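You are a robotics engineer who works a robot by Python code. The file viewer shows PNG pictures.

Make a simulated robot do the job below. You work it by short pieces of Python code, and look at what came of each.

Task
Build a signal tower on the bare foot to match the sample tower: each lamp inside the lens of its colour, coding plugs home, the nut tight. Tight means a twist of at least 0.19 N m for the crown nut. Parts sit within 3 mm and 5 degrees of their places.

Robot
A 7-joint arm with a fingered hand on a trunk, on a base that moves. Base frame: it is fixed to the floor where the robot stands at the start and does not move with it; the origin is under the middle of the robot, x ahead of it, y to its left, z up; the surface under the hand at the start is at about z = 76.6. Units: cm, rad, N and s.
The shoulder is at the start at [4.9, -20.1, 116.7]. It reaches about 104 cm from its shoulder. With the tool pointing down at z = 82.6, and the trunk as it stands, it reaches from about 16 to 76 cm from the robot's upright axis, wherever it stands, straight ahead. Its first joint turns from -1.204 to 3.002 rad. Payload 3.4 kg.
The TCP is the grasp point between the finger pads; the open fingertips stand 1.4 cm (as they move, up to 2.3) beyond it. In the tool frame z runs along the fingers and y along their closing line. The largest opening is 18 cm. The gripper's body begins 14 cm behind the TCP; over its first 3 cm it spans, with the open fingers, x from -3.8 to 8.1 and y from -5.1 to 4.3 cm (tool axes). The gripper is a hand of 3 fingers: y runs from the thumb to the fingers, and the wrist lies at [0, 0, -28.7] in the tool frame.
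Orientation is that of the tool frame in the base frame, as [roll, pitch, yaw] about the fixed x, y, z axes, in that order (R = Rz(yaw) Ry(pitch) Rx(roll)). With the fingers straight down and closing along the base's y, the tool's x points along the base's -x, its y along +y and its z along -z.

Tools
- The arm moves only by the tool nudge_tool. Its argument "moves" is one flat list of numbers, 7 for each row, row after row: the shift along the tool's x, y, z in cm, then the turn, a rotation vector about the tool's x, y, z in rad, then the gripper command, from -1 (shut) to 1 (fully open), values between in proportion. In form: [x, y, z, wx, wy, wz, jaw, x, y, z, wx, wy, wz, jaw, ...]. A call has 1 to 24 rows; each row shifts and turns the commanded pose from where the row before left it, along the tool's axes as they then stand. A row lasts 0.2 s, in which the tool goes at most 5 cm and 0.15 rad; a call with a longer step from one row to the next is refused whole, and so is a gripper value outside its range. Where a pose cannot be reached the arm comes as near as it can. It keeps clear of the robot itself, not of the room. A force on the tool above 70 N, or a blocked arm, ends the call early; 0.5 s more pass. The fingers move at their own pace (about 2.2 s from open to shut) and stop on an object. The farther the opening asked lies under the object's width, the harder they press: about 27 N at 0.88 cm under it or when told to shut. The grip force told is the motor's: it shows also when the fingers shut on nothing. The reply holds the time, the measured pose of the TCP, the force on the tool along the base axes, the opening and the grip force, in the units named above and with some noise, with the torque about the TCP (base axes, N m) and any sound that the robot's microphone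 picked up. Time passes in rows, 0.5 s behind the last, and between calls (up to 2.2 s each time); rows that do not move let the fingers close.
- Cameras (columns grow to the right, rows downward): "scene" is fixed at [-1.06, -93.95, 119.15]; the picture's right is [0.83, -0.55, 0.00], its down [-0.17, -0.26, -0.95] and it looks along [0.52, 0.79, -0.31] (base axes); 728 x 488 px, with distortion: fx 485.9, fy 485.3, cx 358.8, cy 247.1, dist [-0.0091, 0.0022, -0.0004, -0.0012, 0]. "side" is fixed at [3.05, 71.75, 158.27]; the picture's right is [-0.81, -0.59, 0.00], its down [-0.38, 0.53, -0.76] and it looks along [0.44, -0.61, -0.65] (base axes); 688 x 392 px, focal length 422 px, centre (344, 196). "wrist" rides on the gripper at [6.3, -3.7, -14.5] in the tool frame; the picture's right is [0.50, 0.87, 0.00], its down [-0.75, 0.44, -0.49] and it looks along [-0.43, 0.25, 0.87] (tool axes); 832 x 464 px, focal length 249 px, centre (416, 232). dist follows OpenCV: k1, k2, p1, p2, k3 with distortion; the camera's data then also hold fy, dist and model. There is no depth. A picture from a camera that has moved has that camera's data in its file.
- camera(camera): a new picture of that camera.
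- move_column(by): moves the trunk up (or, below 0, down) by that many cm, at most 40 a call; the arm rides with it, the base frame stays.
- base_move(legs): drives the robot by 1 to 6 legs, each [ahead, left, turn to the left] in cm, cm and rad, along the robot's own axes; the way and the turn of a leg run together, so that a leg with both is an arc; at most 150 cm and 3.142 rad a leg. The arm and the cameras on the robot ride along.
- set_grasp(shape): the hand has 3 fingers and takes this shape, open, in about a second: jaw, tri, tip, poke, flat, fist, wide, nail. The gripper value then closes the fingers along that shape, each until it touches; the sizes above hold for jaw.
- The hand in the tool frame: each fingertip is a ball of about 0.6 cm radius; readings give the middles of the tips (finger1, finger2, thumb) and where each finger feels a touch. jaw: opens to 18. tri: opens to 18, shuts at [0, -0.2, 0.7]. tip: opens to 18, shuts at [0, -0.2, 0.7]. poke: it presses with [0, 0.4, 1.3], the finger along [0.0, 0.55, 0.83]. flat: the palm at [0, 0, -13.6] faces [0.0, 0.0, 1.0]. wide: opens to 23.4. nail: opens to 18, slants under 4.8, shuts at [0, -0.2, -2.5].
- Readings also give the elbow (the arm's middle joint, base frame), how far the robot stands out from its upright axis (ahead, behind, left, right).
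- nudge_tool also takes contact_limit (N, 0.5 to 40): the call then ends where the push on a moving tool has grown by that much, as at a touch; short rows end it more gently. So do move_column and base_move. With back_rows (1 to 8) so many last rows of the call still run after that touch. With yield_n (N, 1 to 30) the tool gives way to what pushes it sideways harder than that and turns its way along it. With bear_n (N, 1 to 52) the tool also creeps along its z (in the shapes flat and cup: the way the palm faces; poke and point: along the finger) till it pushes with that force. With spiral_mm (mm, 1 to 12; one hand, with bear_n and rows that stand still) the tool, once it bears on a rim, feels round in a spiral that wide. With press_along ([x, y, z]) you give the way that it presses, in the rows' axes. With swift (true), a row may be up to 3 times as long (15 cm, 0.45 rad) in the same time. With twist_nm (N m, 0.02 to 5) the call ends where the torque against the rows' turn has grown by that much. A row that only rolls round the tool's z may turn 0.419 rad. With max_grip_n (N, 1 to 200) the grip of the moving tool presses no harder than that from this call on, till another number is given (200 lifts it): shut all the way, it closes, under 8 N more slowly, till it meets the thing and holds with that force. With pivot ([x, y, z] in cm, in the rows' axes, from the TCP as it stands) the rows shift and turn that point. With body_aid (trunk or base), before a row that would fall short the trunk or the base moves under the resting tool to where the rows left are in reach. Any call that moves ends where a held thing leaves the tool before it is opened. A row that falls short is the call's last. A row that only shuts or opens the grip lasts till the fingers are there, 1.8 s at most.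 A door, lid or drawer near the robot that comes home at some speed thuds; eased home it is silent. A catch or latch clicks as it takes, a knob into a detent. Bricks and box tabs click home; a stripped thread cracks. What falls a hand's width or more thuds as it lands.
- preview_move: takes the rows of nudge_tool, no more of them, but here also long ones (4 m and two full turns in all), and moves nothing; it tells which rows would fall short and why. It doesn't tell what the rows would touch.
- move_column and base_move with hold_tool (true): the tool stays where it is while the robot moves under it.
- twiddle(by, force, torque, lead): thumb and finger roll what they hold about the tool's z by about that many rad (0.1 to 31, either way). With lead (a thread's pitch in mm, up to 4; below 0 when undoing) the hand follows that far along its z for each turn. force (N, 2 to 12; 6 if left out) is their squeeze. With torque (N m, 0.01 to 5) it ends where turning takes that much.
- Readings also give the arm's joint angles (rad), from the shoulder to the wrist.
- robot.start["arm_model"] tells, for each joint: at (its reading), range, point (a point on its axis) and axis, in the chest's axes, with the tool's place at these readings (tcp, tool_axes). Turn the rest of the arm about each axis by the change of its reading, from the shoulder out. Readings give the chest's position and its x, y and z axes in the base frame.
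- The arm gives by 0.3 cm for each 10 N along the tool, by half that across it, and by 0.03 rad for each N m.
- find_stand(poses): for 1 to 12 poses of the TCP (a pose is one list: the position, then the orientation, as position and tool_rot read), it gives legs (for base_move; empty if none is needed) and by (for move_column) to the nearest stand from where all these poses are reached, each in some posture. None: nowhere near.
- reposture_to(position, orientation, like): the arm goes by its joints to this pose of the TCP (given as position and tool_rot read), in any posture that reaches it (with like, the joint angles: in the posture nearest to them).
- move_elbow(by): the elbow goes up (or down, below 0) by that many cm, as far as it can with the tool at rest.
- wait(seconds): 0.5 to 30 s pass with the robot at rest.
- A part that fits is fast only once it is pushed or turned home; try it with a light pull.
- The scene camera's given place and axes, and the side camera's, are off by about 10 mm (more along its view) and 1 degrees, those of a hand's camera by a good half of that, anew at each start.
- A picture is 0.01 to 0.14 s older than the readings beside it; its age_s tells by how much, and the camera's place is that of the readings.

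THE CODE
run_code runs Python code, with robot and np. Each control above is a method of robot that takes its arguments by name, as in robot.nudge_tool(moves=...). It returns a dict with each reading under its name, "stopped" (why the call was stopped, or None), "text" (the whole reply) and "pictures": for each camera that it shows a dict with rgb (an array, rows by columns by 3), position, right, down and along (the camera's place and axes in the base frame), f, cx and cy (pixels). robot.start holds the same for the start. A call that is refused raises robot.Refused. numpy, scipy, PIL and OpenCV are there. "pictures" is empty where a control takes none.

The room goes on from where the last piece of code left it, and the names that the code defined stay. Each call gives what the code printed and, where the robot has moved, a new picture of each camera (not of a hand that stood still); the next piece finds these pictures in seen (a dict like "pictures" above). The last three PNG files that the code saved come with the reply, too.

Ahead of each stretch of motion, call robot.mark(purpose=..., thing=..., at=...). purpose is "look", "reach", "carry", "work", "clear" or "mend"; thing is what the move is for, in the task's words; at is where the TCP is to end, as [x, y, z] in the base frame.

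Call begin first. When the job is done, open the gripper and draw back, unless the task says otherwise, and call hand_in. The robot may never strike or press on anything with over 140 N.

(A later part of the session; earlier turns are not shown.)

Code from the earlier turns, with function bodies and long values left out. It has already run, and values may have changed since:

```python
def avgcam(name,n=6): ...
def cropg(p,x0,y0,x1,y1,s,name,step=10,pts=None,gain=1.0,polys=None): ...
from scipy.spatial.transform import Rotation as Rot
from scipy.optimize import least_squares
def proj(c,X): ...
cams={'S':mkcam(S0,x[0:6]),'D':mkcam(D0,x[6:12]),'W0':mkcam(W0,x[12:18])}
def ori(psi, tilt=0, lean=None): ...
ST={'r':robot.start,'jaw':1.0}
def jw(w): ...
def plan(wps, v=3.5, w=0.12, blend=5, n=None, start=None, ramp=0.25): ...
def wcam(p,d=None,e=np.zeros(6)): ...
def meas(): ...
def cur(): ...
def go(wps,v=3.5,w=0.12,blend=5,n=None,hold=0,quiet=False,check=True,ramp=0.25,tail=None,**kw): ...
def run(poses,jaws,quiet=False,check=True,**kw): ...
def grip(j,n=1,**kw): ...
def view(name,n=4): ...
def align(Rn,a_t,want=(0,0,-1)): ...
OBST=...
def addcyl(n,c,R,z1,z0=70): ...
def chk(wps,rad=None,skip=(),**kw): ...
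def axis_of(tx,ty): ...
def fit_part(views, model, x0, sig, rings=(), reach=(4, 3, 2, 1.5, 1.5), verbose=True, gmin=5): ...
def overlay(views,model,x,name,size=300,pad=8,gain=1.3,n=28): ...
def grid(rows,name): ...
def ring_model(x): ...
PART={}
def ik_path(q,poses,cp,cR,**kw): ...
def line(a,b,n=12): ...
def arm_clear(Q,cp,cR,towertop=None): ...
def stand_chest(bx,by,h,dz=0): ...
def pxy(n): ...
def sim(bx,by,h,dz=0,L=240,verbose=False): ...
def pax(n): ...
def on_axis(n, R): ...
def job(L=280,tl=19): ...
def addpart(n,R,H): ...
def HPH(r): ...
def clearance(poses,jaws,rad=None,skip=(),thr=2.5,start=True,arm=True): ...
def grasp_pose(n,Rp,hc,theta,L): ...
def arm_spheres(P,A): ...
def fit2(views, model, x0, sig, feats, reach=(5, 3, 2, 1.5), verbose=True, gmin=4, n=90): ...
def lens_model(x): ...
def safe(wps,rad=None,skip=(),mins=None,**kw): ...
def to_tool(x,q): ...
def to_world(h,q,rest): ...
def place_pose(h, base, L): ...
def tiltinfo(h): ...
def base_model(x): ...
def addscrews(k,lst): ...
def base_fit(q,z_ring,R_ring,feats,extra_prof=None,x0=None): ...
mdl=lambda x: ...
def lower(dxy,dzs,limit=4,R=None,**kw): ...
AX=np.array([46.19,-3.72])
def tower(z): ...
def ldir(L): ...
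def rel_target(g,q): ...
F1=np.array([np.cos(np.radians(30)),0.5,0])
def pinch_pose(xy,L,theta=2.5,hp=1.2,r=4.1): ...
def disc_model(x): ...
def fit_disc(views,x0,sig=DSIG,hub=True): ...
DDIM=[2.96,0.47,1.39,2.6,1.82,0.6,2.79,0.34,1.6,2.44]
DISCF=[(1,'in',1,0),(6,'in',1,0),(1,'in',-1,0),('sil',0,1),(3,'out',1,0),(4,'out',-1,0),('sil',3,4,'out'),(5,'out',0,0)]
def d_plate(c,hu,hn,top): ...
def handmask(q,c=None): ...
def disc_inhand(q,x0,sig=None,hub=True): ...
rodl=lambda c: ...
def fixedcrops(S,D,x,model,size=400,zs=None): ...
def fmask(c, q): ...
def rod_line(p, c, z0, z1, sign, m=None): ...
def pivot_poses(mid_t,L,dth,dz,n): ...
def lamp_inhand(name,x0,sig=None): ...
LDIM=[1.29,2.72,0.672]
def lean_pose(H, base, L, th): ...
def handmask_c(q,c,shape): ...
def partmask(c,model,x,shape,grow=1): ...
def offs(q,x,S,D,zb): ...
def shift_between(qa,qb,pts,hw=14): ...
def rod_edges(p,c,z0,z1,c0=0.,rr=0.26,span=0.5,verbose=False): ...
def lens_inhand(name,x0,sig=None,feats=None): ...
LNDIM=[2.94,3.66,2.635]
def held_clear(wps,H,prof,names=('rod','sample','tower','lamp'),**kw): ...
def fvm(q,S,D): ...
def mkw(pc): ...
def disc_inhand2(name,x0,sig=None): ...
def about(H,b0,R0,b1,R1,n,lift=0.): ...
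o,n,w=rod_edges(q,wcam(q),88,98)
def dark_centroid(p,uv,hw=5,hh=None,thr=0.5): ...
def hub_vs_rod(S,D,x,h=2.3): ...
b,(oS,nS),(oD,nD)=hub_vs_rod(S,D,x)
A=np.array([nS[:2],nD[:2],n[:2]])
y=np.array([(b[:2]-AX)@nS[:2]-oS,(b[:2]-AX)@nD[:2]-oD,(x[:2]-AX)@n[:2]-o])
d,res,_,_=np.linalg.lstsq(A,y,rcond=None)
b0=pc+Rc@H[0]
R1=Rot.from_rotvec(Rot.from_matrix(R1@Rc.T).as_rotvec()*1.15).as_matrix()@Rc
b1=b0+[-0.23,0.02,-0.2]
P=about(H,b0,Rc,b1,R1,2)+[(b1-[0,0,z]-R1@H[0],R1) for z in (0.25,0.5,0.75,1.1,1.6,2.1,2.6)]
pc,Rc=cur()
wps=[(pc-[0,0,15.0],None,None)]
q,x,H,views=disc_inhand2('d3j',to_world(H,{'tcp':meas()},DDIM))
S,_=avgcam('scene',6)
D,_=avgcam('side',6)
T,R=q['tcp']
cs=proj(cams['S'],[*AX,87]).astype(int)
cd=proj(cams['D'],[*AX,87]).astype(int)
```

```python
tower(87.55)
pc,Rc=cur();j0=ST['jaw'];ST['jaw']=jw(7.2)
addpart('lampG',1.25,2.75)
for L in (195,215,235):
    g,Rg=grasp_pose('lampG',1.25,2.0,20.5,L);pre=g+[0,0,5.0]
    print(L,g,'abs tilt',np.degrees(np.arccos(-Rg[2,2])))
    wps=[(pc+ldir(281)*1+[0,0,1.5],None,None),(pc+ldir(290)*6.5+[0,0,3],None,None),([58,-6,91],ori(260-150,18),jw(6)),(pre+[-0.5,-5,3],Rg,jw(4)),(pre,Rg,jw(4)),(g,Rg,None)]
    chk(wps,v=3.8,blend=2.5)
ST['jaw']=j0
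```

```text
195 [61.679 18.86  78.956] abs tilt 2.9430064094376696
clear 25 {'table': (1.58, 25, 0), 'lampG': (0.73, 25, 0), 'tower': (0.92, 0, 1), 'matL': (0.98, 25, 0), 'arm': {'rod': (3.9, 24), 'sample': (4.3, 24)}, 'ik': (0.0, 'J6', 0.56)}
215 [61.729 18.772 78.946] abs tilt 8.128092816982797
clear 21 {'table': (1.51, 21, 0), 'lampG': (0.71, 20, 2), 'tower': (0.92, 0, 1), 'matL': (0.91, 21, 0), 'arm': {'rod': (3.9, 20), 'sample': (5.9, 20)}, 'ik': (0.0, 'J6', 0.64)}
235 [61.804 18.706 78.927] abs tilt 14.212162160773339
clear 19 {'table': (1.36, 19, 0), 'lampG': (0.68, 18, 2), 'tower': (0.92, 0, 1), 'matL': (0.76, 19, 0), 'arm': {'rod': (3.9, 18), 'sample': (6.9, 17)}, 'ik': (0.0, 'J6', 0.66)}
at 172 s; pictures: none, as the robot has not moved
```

```python
r=lower(np.zeros(2),[0.25,0.5],limit=2.5)
robot.mark(purpose='clear',thing='second deck disc',at=[float(v) for v in cur()[0]+ldir(290)*6.5+[0,0,3]])
r=grip(jw(7.2))
S,_=avgcam('scene',6);D,_=avgcam('side',6);q=view('d3k');views=[(q,wcam(q),handmask(q))];fv=fvm(q,S,D)
DF2=[(6,'in',1,0),(1,'in',-1,0),(3,'out',1,0),(4,'out',-1,0),('sil',3,4,'out'),(0,'in',1,0)]
xd=fit2(views+fv,disc_model,np.r_[AX,85.75,0,0,DDIM],[.3,.3,.3,.05,.05]+[.005]*10,DF2,reach=(3,2,1.5,1.2))
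grid([overlay(views,disc_model,xd,None,size=400,pad=25)+[cropg(S,cs[0]-20,cs[1]-20,cs[0]+24,cs[1]+20,10,None,gain=1.3),cropg(D,cd[0]-20,cd[1]-20,cd[0]+20,cd[1]+20,10,None,gain=1.2)]],'a.png')
```

```text
clock: 172.7 | position: [46.6, -6.21, 87.86] | tool_rot: [-2.822, 0.424, -0.713] | contact_force: [0.4, -1.1, 0.1] | torque: [0.06, -0.01, -0.01] | grip_width: 5.01 | grip_force: 5.1 | fingertips: [[1.0, 0.6, 0.51], [-3.08, 1.86, 0.73], [0.0, -3.66, 0.67]] | touch: [-, [-2.93, 1.45, 0.7], [-0.06, -3.51, 0.72]] | joint angles: [1.396, 1.754, -1.693, 1.822, -1.061, 1.176, -0.621] | STOP: None
rows 2 meas-goal [-0.066 -0.024 -0.067] [0.18 0.05 0.03] cmd-goal [-0.     0.018 -0.002] [-0.01  0.01 -0.  ]
clock: 174.3 | position: [46.56, -5.71, 88.55] | tool_rot: [-2.819, 0.422, -0.708] | contact_force: [-1.2, 4.8, 15.5] | mean force: [-0.4, 0.84, 5.56] | torque: [-0.24, -0.08, 0.01] | grip_width: 7.07 | grip_force: 0.1 | fingertips: [[3.04, 1.77, 0.4], [-3.64, 2.09, 0.75], [0.11, -4.35, 0.66]] | touch: [[3.1, 1.51, 0.96], -, -] | joint angles: [1.4, 1.754, -1.684, 1.824, -1.061, 1.182, -0.616] | STOP: None
rows 1 meas-goal [-0.106  0.458  0.625] [ 0.24 -0.15  0.25] cmd-goal [-0.014 -0.003  0.008] [ 0.07 -0.03 -0.02]
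fit [46.686 -4.018 86.454 -0.056  0.041  2.96   0.469  1.389  2.6    1.822  0.599  2.79   0.34   1.6    2.44 ] sd [0.024 0.026 0.025 0.007 0.006 0.005 0.005 0.005 0.005 0.005 0.005 0.005 0.005 0.005 0.005] n 432 rms 0.71
at 174 s; pictures: scene, wrist, side, a.png
```

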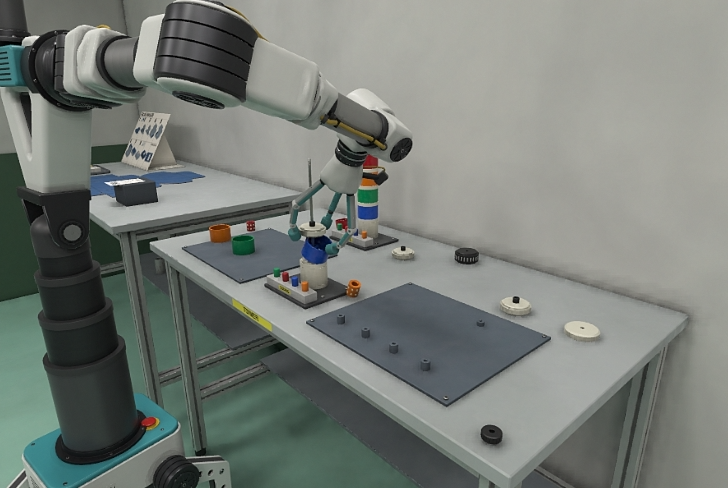

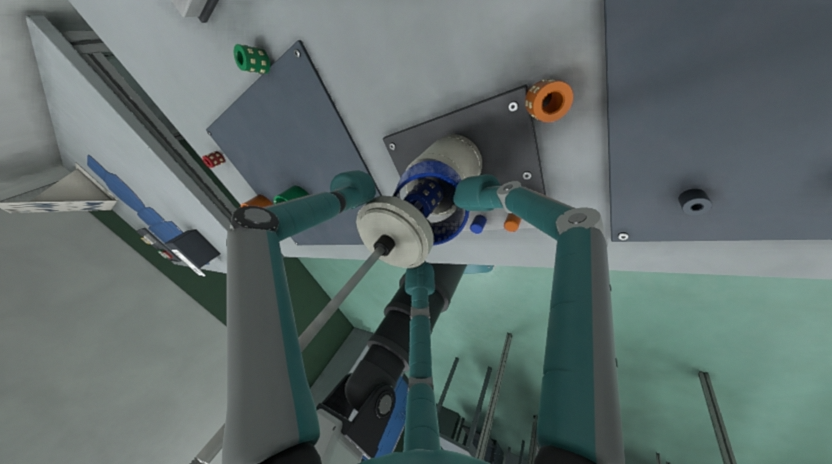

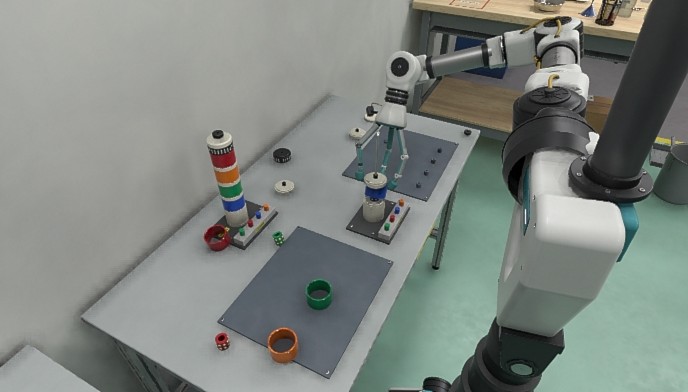

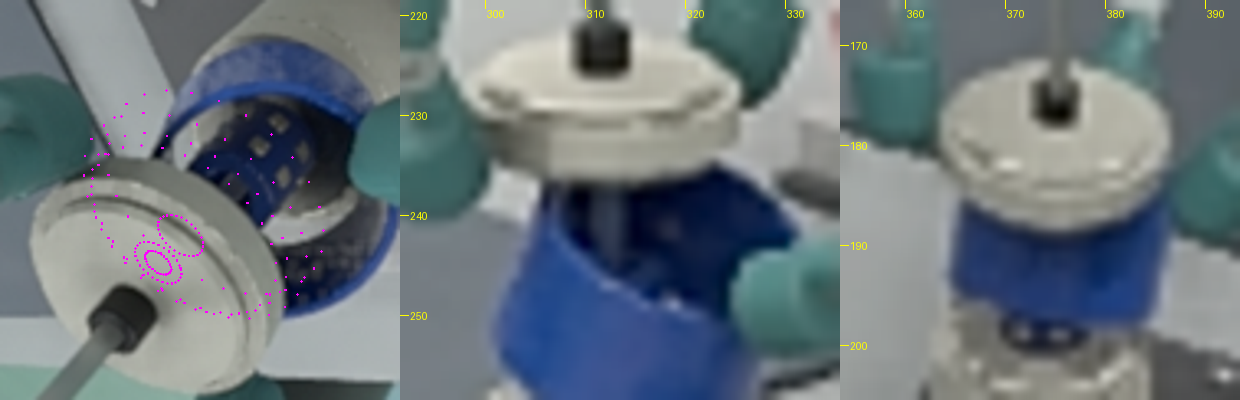

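```python
S,_=avgcam('scene',8);D,_=avgcam('side',8);q=view('tip1');views=[(q,wcam(q),handmask(q))];fv=fvm(q,S,D)
xd=fit2(views,disc_model,np.r_[46.1,-3.6,88.3,0,0,DDIM],[.5,.5,.5,.1,.1]+[.005]*10,DISCF,reach=(8,5,3,2,1.5,1.2))
cw=wcam(q);mk=handmask(q)|partmask(cw,disc_model,xd,q['rgb'].shape,1)
sols=[]
for th in (20,28,35):
    t=np.radians(th);l=ldir(281);piv=np.r_[AX,82.5]+l*2.94;a=np.array([0,0,np.cos(t)])+l*np.sin(t);b=piv-2.94*(l*np.cos(t)-np.array([0,0,np.sin(t)]))
    vv=[(q,cw,mk)]+[(p,c,m|partmask(c,disc_model,xd,p['rgb'].shape,0)) for p,c,m in fv]
    xl=fit2(vv,lens_model,np.r_[b,a[0]/a[2],a[1]/a[2],LNDIM],[.5,.5,.5,.2,.2,.005,.01,.005],[(1,'edge',0,0),(2,'edge',0,0),(0,'edge',1,0),('sil',0,1)],reach=(5,3,2,1.5,1.2));sols.append(xl)
xl=sols[1]
grid([overlay(views+fv,lens_model,xl,None,size=450,pad=14,n=36),[cropg(q,370,130,500,260,450/130,None,gain=1.4),cropg(S,292,222,342,272,9,None,gain=1.3),cropg(D,350,166,400,216,9,None,gain=1.2)]],'a.png')
T,R=q['tcp'];print('f1',T+R@q['tips'][0],'touch',T+R@np.array(ST['r']['touch'][0]))
```

```text
fit [46.024 -3.604 88.438  0.032 -0.057  2.961  0.47   1.391  2.6    1.822  0.599  2.788  0.341  1.6    2.44 ] sd [0.029 0.035 0.03  0.004 0.004 0.005 0.005 0.005 0.005 0.005 0.004 0.005 0.005 0.005 0.004] n 294 rms 0.5
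fit [46.198 -4.158 83.883  0.128 -0.475  2.928  3.664  2.64 ] sd [0.013 0.015 0.018 0.003 0.005 0.004 0.01  0.004] n 345 rms 0.79
fit [46.193 -4.153 83.883  0.135 -0.485  2.927  3.665  2.641] sd [0.013 0.014 0.018 0.003 0.005 0.004 0.01  0.004] n 341 rms 0.67
fit [46.279 -4.269 84.1    0.075 -0.559  2.936  3.669  2.64 ] sd [0.014 0.017 0.022 0.004 0.006 0.004 0.01  0.004] n 329 rms 0.96
f1 [47.365 -8.442 86.447] touch [47.543 -8.036 86.013]
at 174 s; pictures: a.png
```

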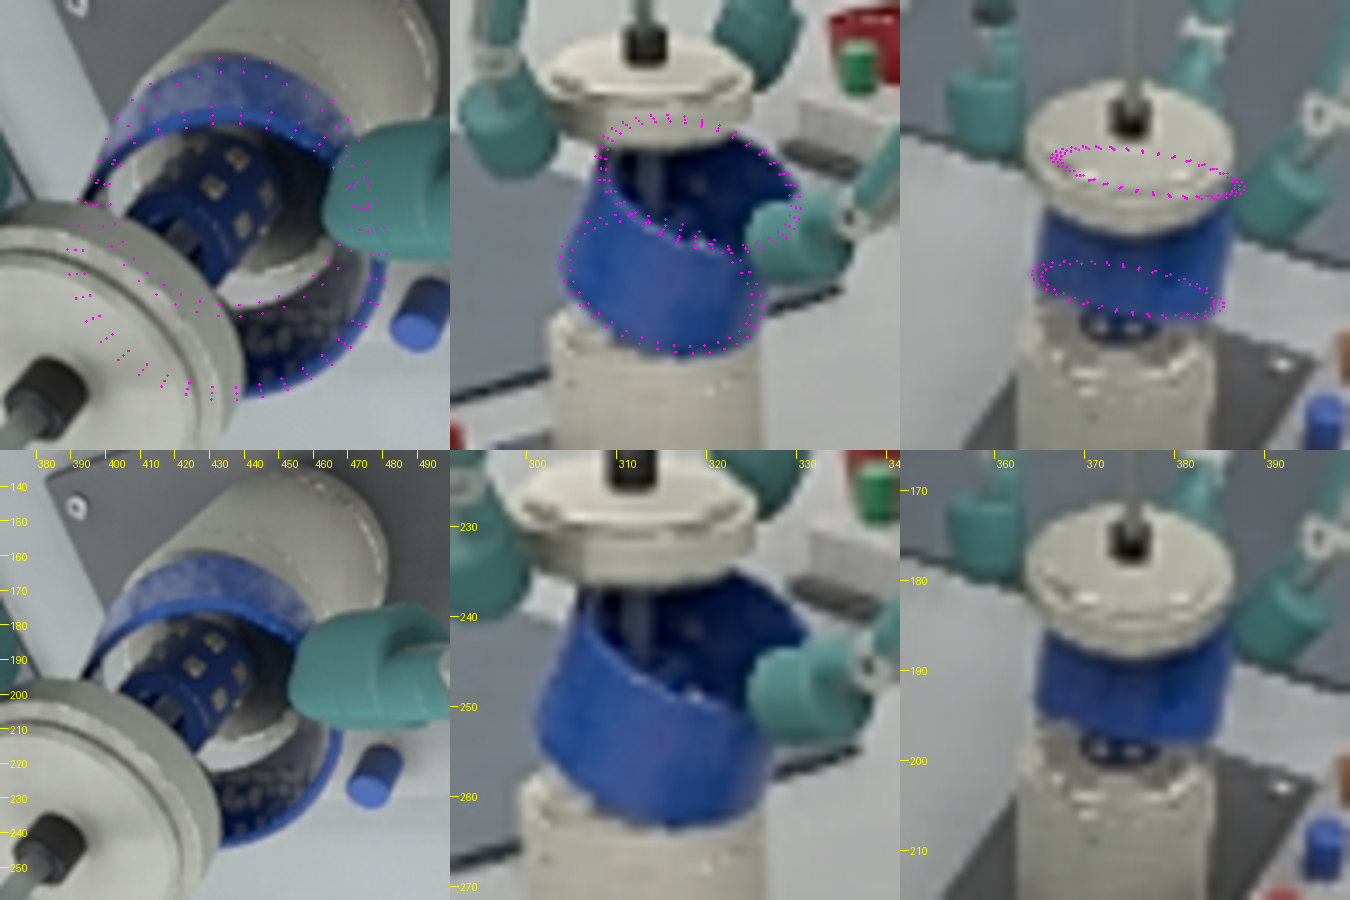

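```python
T,R=q['tcp'];pc,Rc=cur();l=ldir(285);t=np.array([-l[1],l[0],0])
for nm,P in (('f1',T+R@q['tips'][0]),('f2',T+R@q['tips'][1]),('th',T+R@q['tips'][2]),('disc',xd[:3]),('lens',xl[:3]),('cmd-meas',pc-T+np.r_[AX,0])):
    d=P-np.r_[AX,0];print(nm,'along %.2f across %.2f z %.2f'%(d@l,d@t,d[2]))
print(rod_edges(q,wcam(q),93,100))
```

```text
f1 along 4.87 across -0.09 z 86.45
f2 along -0.20 across -3.79 z 88.79
th along -0.10 across 3.65 z 89.19
disc along -0.16 across -0.13 z 88.44
lens along 0.42 across -0.11 z 83.88
cmd-meas along 0.47 across -0.03 z -0.62
(np.float64(-0.061226455767179486), array([0.759, 0.651, 0.   ]), np.float64(0.5728565173841615))
at 174 s; pictures: none, as the robot has not moved
```

```python
pc,Rc=cur()
path=[(0.15,0.25),(0.33,0.47),(0.5,0.54),(0.68,0.6),(0.86,0.64),(1.04,0.68),(1.2,0.7),(1.35,0.72),(1.5,0.75),(1.6,0.8),(1.6,0.95),(1.5,1.25),(1.1,1.7),(0.6,2.1)]
P=[(pc-l*a+[0,0,u],Rc) for a,u in path]
robot.mark(purpose='mend',thing='blue lens',at=[float(v) for v in P[-1][0]])
r=run(P,[ST['jaw']]*len(P))
S,_=avgcam('scene',8);D,_=avgcam('side',8);q=view('tip2');views=[(q,wcam(q),handmask(q))];fv=fvm(q,S,D)
grid([[cropg(q,370,130,500,260,450/130,None,gain=1.4),cropg(S,292,222,342,272,9,None,gain=1.3),cropg(D,350,166,400,216,9,None,gain=1.2)]],'a.png')
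```

```text
clock: 177.8 | position: [46.53, -5.56, 90.09] | tool_rot: [-2.82, 0.427, -0.71] | contact_force: [-0.3, 0.6, 0.0] | torque: [-0.02, -0.01, -0.02] | grip_width: 7.29 | grip_force: 0.1 | fingertips: [[3.87, 2.16, 0.65], [-3.64, 2.09, 0.75], [0.11, -4.35, 0.66]] | joint angles: [1.47, 1.765, -1.702, 1.843, -1.075, 1.225, -0.574] | STOP: None
rows 14 meas-goal [0.034 0.032 0.057] [0.32 0.12 0.18] cmd-goal [-0.012  0.006  0.015] [-0.03  0.1   0.03]
at 178 s; pictures: scene, wrist, side, a.png
```

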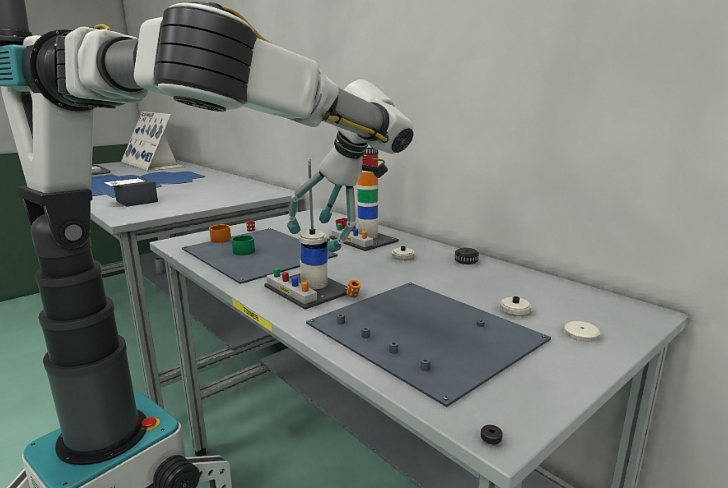

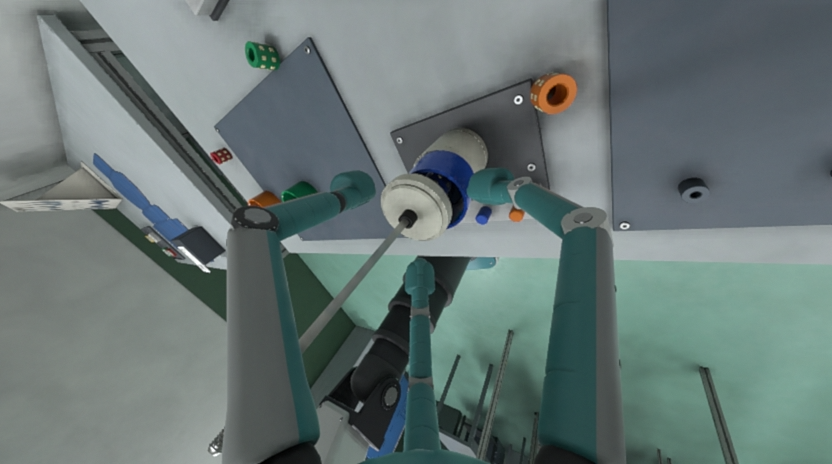

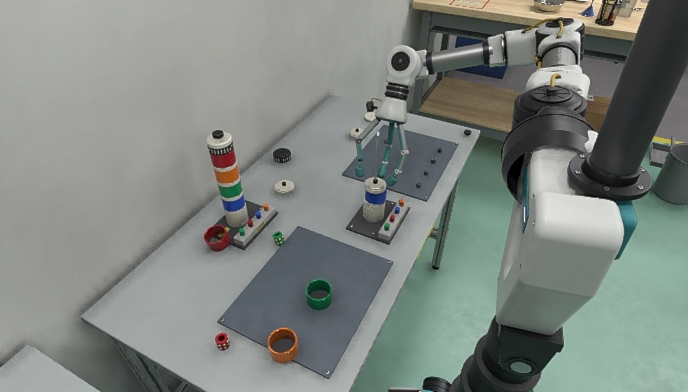

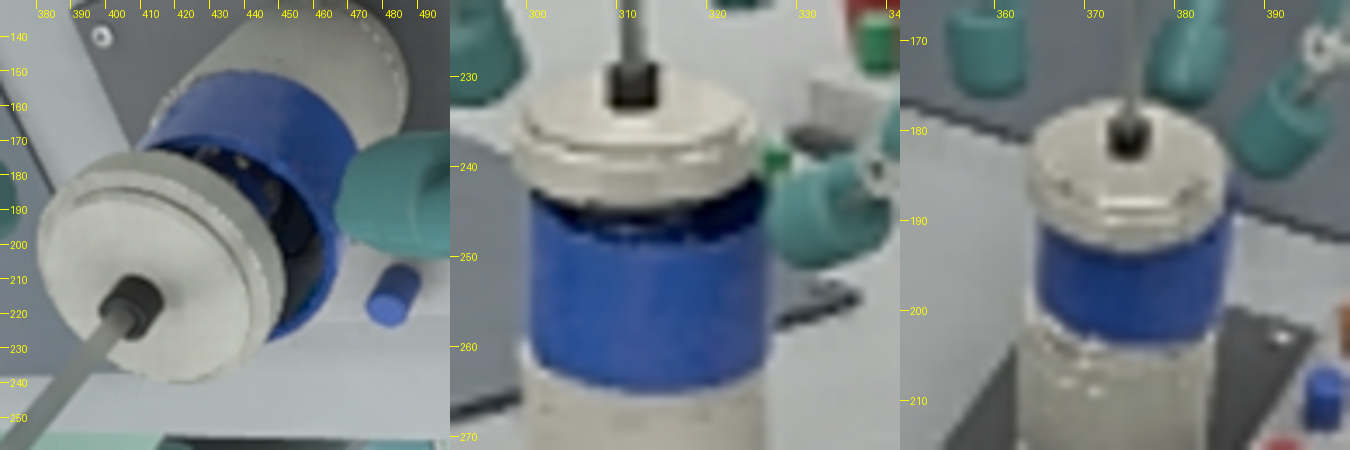

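```python
def fit_both(q,S,D,xd0,xl0):
    views=[(q,wcam(q),handmask(q))];fv=fvm(q,S,D)
    xd=fit2(views,disc_model,xd0,[.5,.5,.5,.1,.1]+[.005]*10,DISCF,reach=(8,5,3,2,1.5,1.2))
    cw=wcam(q);mk=handmask(q)|partmask(cw,disc_model,xd,q['rgb'].shape,1)
    vv=[(q,cw,mk)]+[(p,c,m|partmask(c,disc_model,xd,p['rgb'].shape,0)) for p,c,m in fv]
    xl=fit2(vv,lens_model,xl0,[.5,.5,.5,.1,.1,.005,.01,.005],[(1,'edge',0,0),(2,'edge',0,0),(0,'edge',1,0),('sil',0,1)],reach=(4,3,2,1.5,1.2))
    return xd,xl,views+fv
xd,xl,vv=fit_both(q,S,D,np.r_[46.15,-3.7,86.6,0,0,DDIM],np.r_[46.15,-4.1,82.7,0,-0.07,LNDIM])
grid([overlay(vv,lens_model,xl,None,size=450,pad=14,n=36),overlay(vv,disc_model,xd,None,size=450,pad=14,n=24)],'a.png')
```

```text
fit [46.104 -3.53  86.709 -0.011 -0.078  2.958  0.47   1.391  2.6    1.821  0.598  2.788  0.341  1.6    2.444] sd [0.032 0.04  0.042 0.005 0.005 0.005 0.005 0.005 0.005 0.005 0.004 0.005 0.005 0.005 0.005] n 299 rms 0.65
fit [46.265 -4.046 82.912 -0.085 -0.152  2.93   3.664  2.639] sd [0.015 0.018 0.022 0.004 0.005 0.004 0.01  0.005] n 376 rms 0.79
at 178 s; pictures: a.png
```

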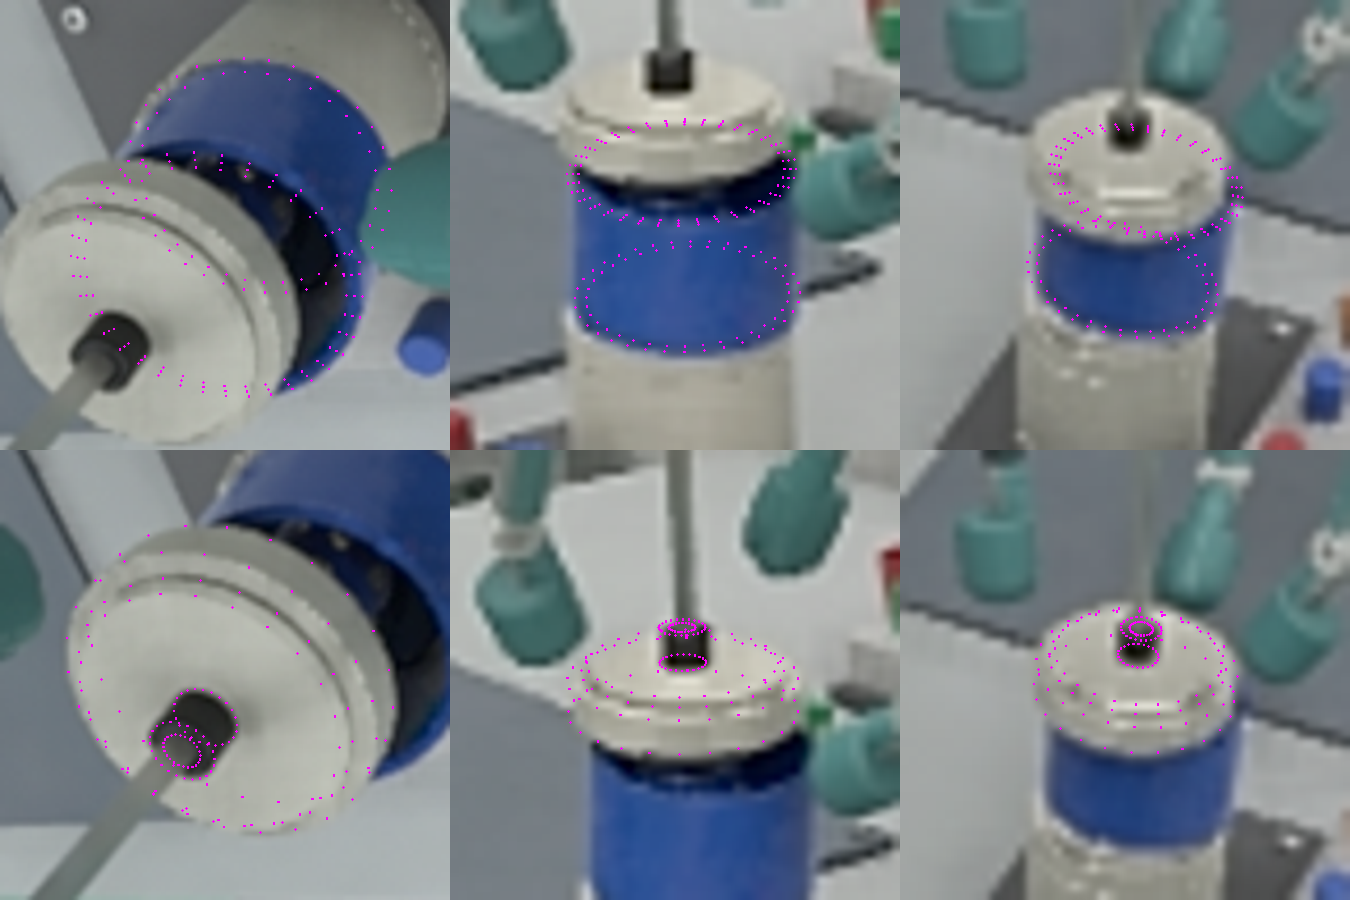

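```python
PART['lensB']=xl.copy();PART['lensB'][2]-=0.1;addpart('lensB',2.93,3.66);tower(82.85)
addcyl('disc2',AX,2.96,88.3,86.4)
pc,Rc=cur()
for L,hc in ((281,2.0),(281,2.3),(270,2.1)):
    g,Rg=grasp_pose('lensB',2.93,hc,19.5,L)
    print(L,hc,g,np.degrees(np.arccos(-Rg[2,2])))
    wps=[(g+[0,0.1,3.4],Rg,jw(8.3)),(g,Rg,None)]
    chk(wps,v=1.2,blend=0.8)
    # closed, and levelled
    Hh=(Rg.T@(PART['lensB'][:3]-g),Rg.T@pax('lensB'));p1,R1=place_pose(Hh,[*AX,82.95],L)
    st=ST['cmd'];ST['cmd']=(g,Rg);print('  closed',clearance([(g,Rg),(p1,R1),(p1-[0,0,0.5],R1)],[-1]*3,rad=3.5,skip=('lensB',),arm=False));ST['cmd']=st
```

```text
281 2.0 [46.129 -4.754 85.398] 27.73879746495681
clear 6 {'tower': (1.41, 6, 0), 'lensB': (0.66, 2, 0), 'disc2': (0.48, 6, 12), 'arm': {'rod': (10.9, 5), 'sample': (41.5, 5)}, 'ik': (0.0, 'J4', 0.57)}
  closed {'rod': (0.73, 2, 20), 'tower': (0.02, 3, 0), 'disc2': (-0.66, 0, 12)}
281 2.3 [46.104 -4.799 85.694] 27.73879746495681
clear 6 {'tower': (1.45, 6, 0), 'lensB': (0.71, 3, 0), 'disc2': (0.44, 6, 12), 'arm': {'rod': (11.1, 5), 'sample': (41.6, 5)}, 'ik': (0.0, 'J4', 0.57)}
  closed {'rod': (0.73, 2, 20), 'tower': (0.26, 3, 0), 'disc2': (-0.7, 0, 12)}
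270 2.1 [46.06  -4.779 85.49 ] 28.502345712982876
clear 7 {'tower': (1.41, 7, 0), 'lensB': (0.64, 4, 0), 'disc2': (0.62, 7, 12), 'arm': {'rod': (11.3, 6), 'sample': (41.7, 0)}, 'ik': (0.0, 'J4', 0.52)}
  closed {'rod': (0.73, 2, 20), 'tower': (0.09, 3, 0), 'disc2': (-0.52, 1, 12)}
at 178 s; pictures: none, as the robot has not moved
```

```python
Lq=263;w=8.0;rt=w/2+0.63;Rq=ori(Lq-150,30);f1t=np.array([0,0,0.7])+F1*rt
def f1pose(r_,z): return np.r_[AX,0]+ldir(Lq)*r_+[0,0,z]-Rq@f1t
wps=[(f1pose(5.0,86.6),Rq,jw(w)),(f1pose(4.75,84.3),Rq,None)]
chk(wps,v=1.2,blend=0.6)
st=ST['cmd'];j0=ST['jaw'];ST['cmd']=(f1pose(4.75,84.3),Rq);ST['jaw']=jw(w)
print(clearance([(f1pose(3.35,84.45),Rq)],[jw(w)],skip=('lensB',),arm=False));ST['cmd']=st;ST['jaw']=j0
print(cur()[0],wps[0][0],wps[1][0])
```

```text
clear 7 {'tower': (1.74, 7, 0), 'lensB': (0.61, 5, 0), 'disc2': (0.7, 6, 1), 'arm': {'rod': (12.5, 6), 'sample': (41.7, 0)}, 'ik': (0.0, 'J4', 0.54)}
{'tower': (1.03, 1, 0), 'disc2': (0.71, 0, 1)}
[46.484 -5.586 90.048] [46.027 -5.05  89.521] [46.057 -4.802 87.221]
at 178 s; pictures: none, as the robot has not moved
```

```python
robot.mark(purpose='mend',thing='blue lens',at=[float(v) for v in f1pose(3.4,84.45)])
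r=go(wps,v=1.2,blend=0.6)
P=[(f1pose(r_,z),Rq) for r_,z in ((4.4,84.3),(4.15,84.3),(3.98,84.33),(3.82,84.37),(3.68,84.4),(3.55,84.42),(3.45,84.42),(3.38,84.4))]
r=run(P,[ST['jaw']]*len(P),contact_limit=2.5)
S,_=avgcam('scene',8);D,_=avgcam('side',8);q=view('tip3')
T,R=q['tcp'];f=T+R@q['tips'][0];print('f1 r',np.linalg.norm(f[:2]-AX),f[2])
grid([[cropg(q,370,140,500,270,450/130,None,gain=1.4),cropg(S,292,222,342,272,9,None,gain=1.3),cropg(D,350,166,400,216,9,None,gain=1.2)]],'a.png')
```

```text
clock: 179.7 | position: [46.0, -4.88, 87.17] | tool_rot: [-2.858, 0.449, -1.106] | contact_force: [0.3, -0.2, -0.6] | torque: [0.0, 0.02, -0.01] | grip_width: 7.82 | grip_force: 0.0 | fingertips: [[3.88, 2.31, 0.66], [-3.88, 2.26, 0.64], [0.04, -4.64, 0.66]] | joint angles: [1.393, 1.847, -1.74, 1.967, -1.131, 0.962, -0.227] | STOP: None
rows 7 meas-goal [-0.057 -0.078 -0.051] [ 0.12 -0.09 -0.12] cmd-goal [ 0.016 -0.015  0.01 ] [-0.   -0.12 -0.06]
clock: 181.7 | position: [46.21, -3.59, 87.21] | tool_rot: [-2.858, 0.447, -1.106] | contact_force: [0.3, -1.2, -0.3] | torque: [-0.02, -0.02, 0.01] | grip_width: 7.87 | grip_force: 0.0 | fingertips: [[3.99, 2.29, 0.68], [-3.88, 2.26, 0.64], [0.04, -4.64, 0.66]] | touch: [[3.51, 2.16, 0.94], -, -] | joint angles: [1.424, 1.827, -1.756, 1.983, -1.161, 0.96, -0.178] | STOP: None
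rows 8 meas-goal [-0.014 -0.148 -0.111] [ 0.02 -0.14 -0.12] cmd-goal [ 0.002  0.017 -0.016] [ 0.01  0.03 -0.01]
f1 r 3.510994932521863 84.31877662488196
at 182 s; pictures: scene, wrist, side, a.png
```

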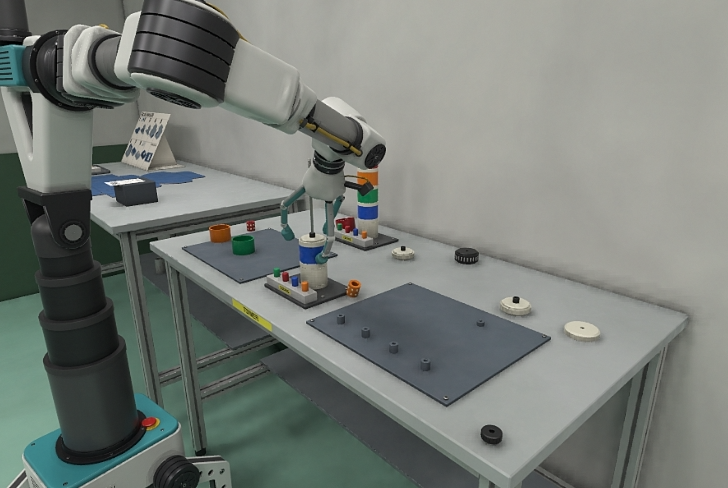

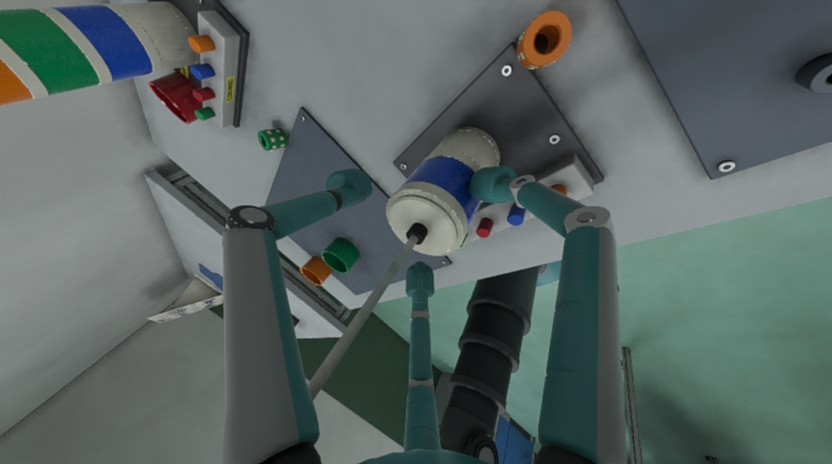

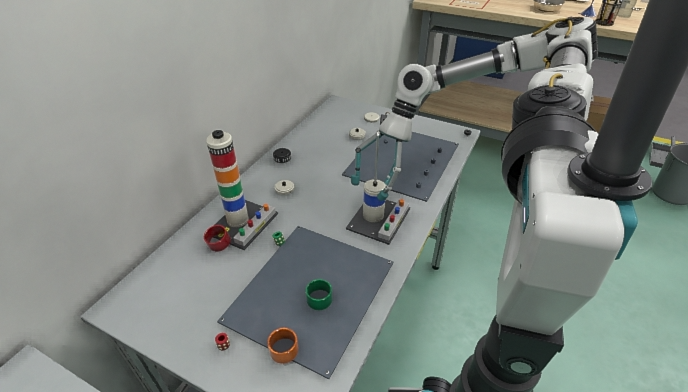

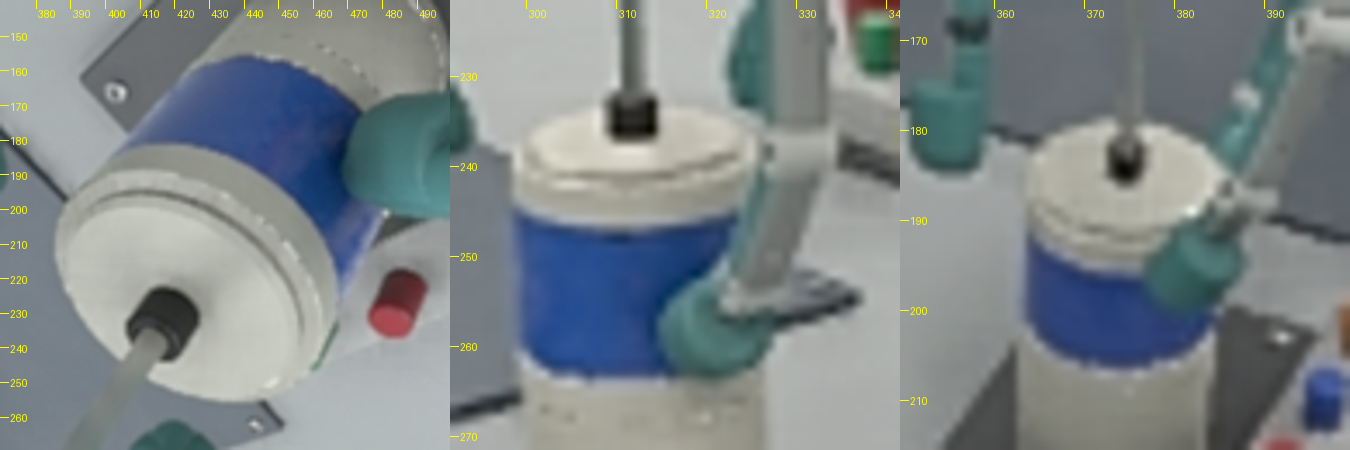

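```python
views=[(q,wcam(q),handmask(q))];fv=fvm(q,S,D)
xd=fit2(views,disc_model,np.r_[46.1,-3.7,85.8,0,0,DDIM],[.5,.5,.5,.1,.1]+[.005]*10,DISCF,reach=(8,5,3,2,1.5,1.2))
BAND=[(1,'edge',1,0),(0,'edge',1,0),('sil',0,1)]
xl=fit2(fv,lens_model,np.r_[AX,82.52,0,0,2.92,3.66,2.62],[.3,.3,.3,.05,.05,.02,.2,.01],BAND,reach=(2,1.5,1.2))
xl2=fit2(views,lens_model,np.r_[AX,82.52,0,0,2.92,3.66,2.62],[.3,.3,.3,.05,.05,.02,.2,.01],BAND,reach=(3,2,1.5,1.2))
grid([overlay(views,disc_model,xd,None,size=420,pad=14,n=24)+overlay(fv,lens_model,xl,None,size=420,pad=14,n=12)],'a.png')
OBST.pop('disc2',None);OBST.pop('lensB',None);tower(87.55);addcyl('hub',AX,0.6,88.55)
pc,Rc=cur();L=235;g,Rg=grasp_pose('lampG',1.25,2.0,20.5,L);pre=g+[0,0,5.0]
wps=[(pc+ldir(263)*1.3+[0,0,0.2],None,None),(pc+ldir(263)*3+[0,0,2.5],None,None),(pc+ldir(275)*8+[0,0,3.5],None,None),([57,-9,91],ori(250-150,20),jw(6)),(pre+[-0.5,-5,3],Rg,jw(4)),(pre,Rg,jw(4))]
chk(wps,v=3.5,blend=2)
```

```text
fit [46.026 -3.66  85.882  0.005 -0.013  2.962  0.47   1.39   2.6    1.822  0.6    2.787  0.341  1.6    2.439] sd [0.017 0.032 0.029 0.003 0.003 0.005 0.005 0.005 0.005 0.005 0.004 0.005 0.005 0.005 0.004] n 303 rms 0.52
fit [46.148 -3.777 82.519  0.016  0.027  2.917  3.73   2.62 ] sd [0.048 0.076 0.043 0.017 0.013 0.019 0.048 0.01 ] n 139 rms 0.23
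fit [46.124 -3.755 82.667 -0.015  0.011  2.924  3.595  2.62 ] sd [0.038 0.082 0.111 0.008 0.017 0.018 0.094 0.01 ] n 112 rms 0.73
clear 19 {'tower': (-0.13, 0, 0), 'hub': (2.22, 0, 0), 'arm': {'rod': (6.4, 18), 'sample': (8.2, 18)}, 'ik': (0.0, 'J4', 0.54)}
at 182 s; pictures: a.png
```

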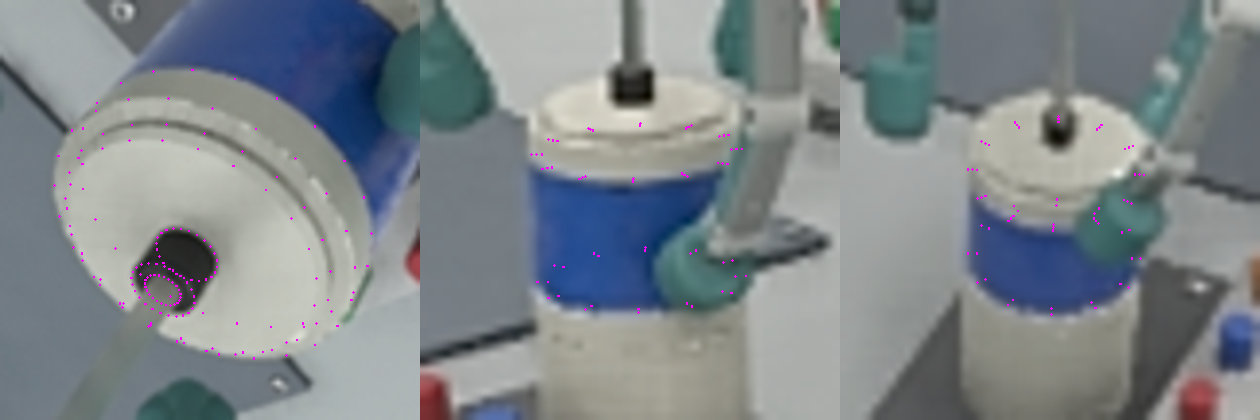

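```python
poses,jaws,_=plan(wps,v=3.5,blend=2);print([(p-pc).round(2).tolist() for p,_ in poses[:6]])
c=clearance(poses[1:],jaws[1:],start=False);print(c);assert c['tower'][0]>0.3
robot.mark(purpose='reach',thing='green lamp',at=[float(v) for v in g])
r=go(wps,v=3.5,blend=2)
q=view('lampG1');views=[(q,wcam(q),handmask(q))]
S,_=avgcam('scene',6);D,_=avgcam('side',6)
x=fit_part(views,ring_model,np.r_[PART['lampG'][:5],LDIM],[.4,.4,.08,.04,.04,.005,.02,.01],rings=[(1,0),(2,0)],reach=(5,4,3,2,1.5))
fv=[(S,cams['S'],None),(D,cams['D'],None)]
xl=fit2(fv,lens_model,np.r_[AX,82.52,0,0,2.92,3.66,2.62],[.3,.3,.3,.05,.05,.02,.2,.01],BAND,reach=(2,1.5,1.2))
grid([overlay(views,ring_model,x,None,size=420,pad=14)+[cropg(S,292,222,342,272,8.4,None,gain=1.3),cropg(D,350,166,400,216,8.4,None,gain=1.2)]],'a.png')
```

```text
[[-0.04, -0.35, 0.06], [-0.16, -1.3, 0.51], [-0.28, -2.52, 1.78], [0.0, -4.7, 2.84], [1.2, -7.44, 3.43], [4.2, -7.14, 3.57]]
{'tower': (0.98, 0, 2)}
clock: 185.8 | position: [61.78, 18.78, 83.95] | tool_rot: [3.013, 0.215, -1.711] | contact_force: [0.1, 0.8, -0.7] | torque: [0.01, 0.0, 0.01] | grip_width: 4.04 | grip_force: 0.1 | fingertips: [[2.25, 1.31, 0.68], [-2.24, 1.29, 0.69], [0.0, -2.66, 0.72]] | joint angles: [1.445, 0.899, -1.595, 1.431, -1.429, 1.293, 0.918] | STOP: None
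rows 19 meas-goal [-0.024  0.074  0.023] [-0.02  0.34 -0.01] cmd-goal [-0.019  0.019 -0.   ] [ 0.1   0.04 -0.04]
fit [61.061 19.017 76.295  0.279  0.025  1.287  2.716  0.678] sd [0.022 0.036 0.059 0.007 0.007 0.004 0.019 0.007] n 244 rms 0.67
fit [46.161 -3.705 82.526  0.01   0.018  2.906  3.73   2.62 ] sd [0.038 0.057 0.035 0.012 0.012 0.015 0.041 0.01 ] n 208 rms 0.29
at 186 s; pictures: scene, wrist, side, a.png
```

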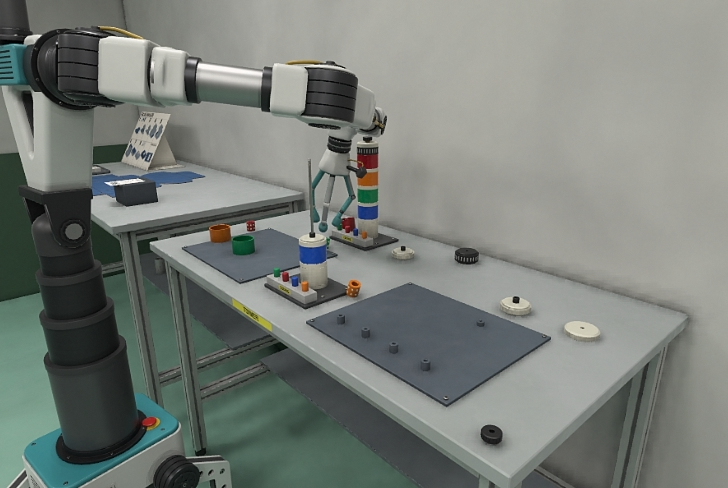

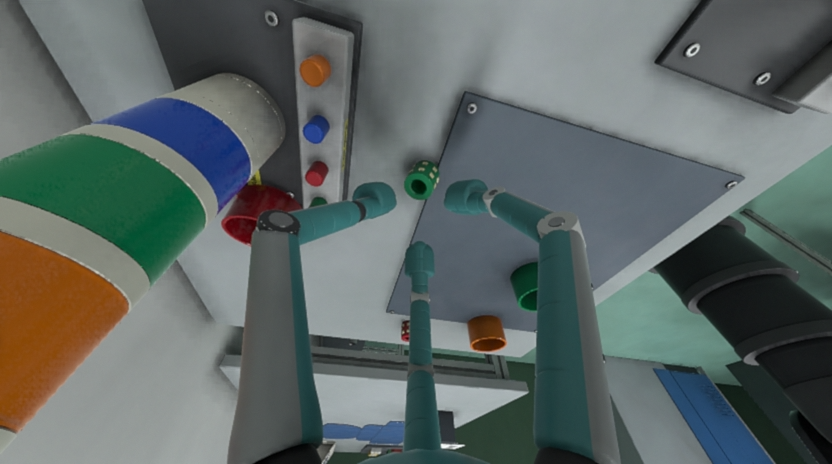

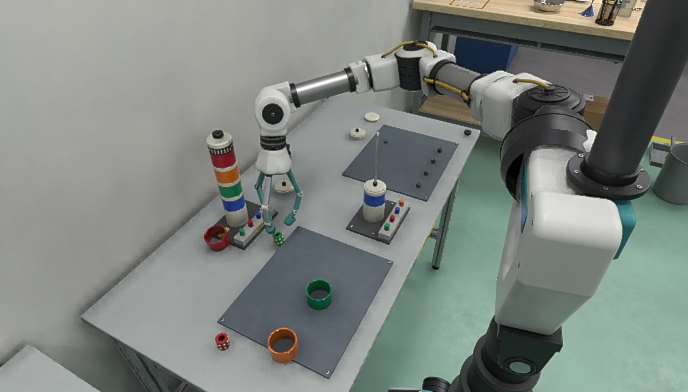

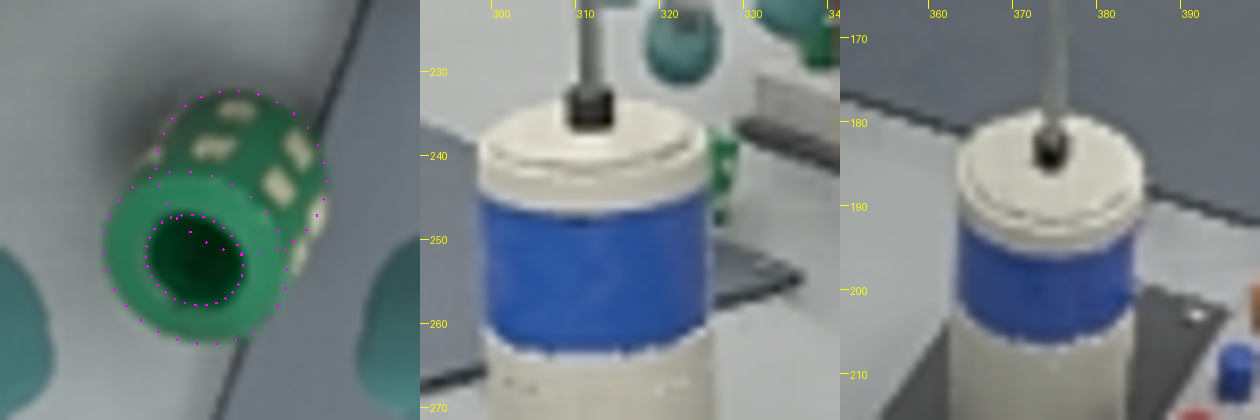

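```python
PART['lampG'][:5]=x[:5];addpart('lampG',1.25,2.75)
g,Rg=grasp_pose('lampG',1.25,2.0,21.5,L);gt=rel_target(g,q)
wps=[(gt+pax('lampG')*1.2+[0,0,1.3],Rg,None),(gt,Rg,None)]
safe(wps,v=1.5,blend=1)
r=go(wps,v=1.5,blend=1)
q,x,H,views=lamp_inhand('lampG2',x,[.3,.3,.1,.02,.02,.005,.02,.01]);ctr=H[0]+H[1]*(0.7-H[0][2])/H[1][2]
overlay(views,ring_model,x,'a.png',size=500,pad=25)
```

```text
clear 5 {'table': (1.14, 5, 0), 'lampG': (0.7, 5, 1), 'matL': (0.54, 5, 0), 'arm': {'rod': (3.9, 4), 'sample': (8.4, 0)}, 'ik': (0.0, 'J6', 0.74)}
clock: 187.2 | position: [61.68, 18.83, 78.8] | tool_rot: [3.056, 0.269, -1.709] | contact_force: [0.3, -0.8, 0.4] | torque: [-0.01, 0.01, 0.01] | grip_width: 4.04 | grip_force: 0.1 | fingertips: [[2.25, 1.31, 0.68], [-2.24, 1.29, 0.69], [0.0, -2.66, 0.72]] | joint angles: [1.349, 0.922, -1.595, 1.447, -1.471, 1.143, 0.892] | STOP: None
rows 5 meas-goal [ 0.051  0.073 -0.078] [-0.19 -0.01 -0.  ] cmd-goal [-0.    -0.003  0.029] [-0.14  0.04  0.11]
fit [61.051 19.052 76.13   0.276  0.027  1.282  2.723  0.673] sd [0.018 0.041 0.052 0.005 0.006 0.004 0.017 0.007] n 245 rms 0.61
centre [-0.083  0.047  0.7  ] h 2.099983087514108 tilt 21.4 toward tool angle 30, base [0.58 0.43 2.66]
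at 187 s; pictures: scene, wrist, side, a.png
```

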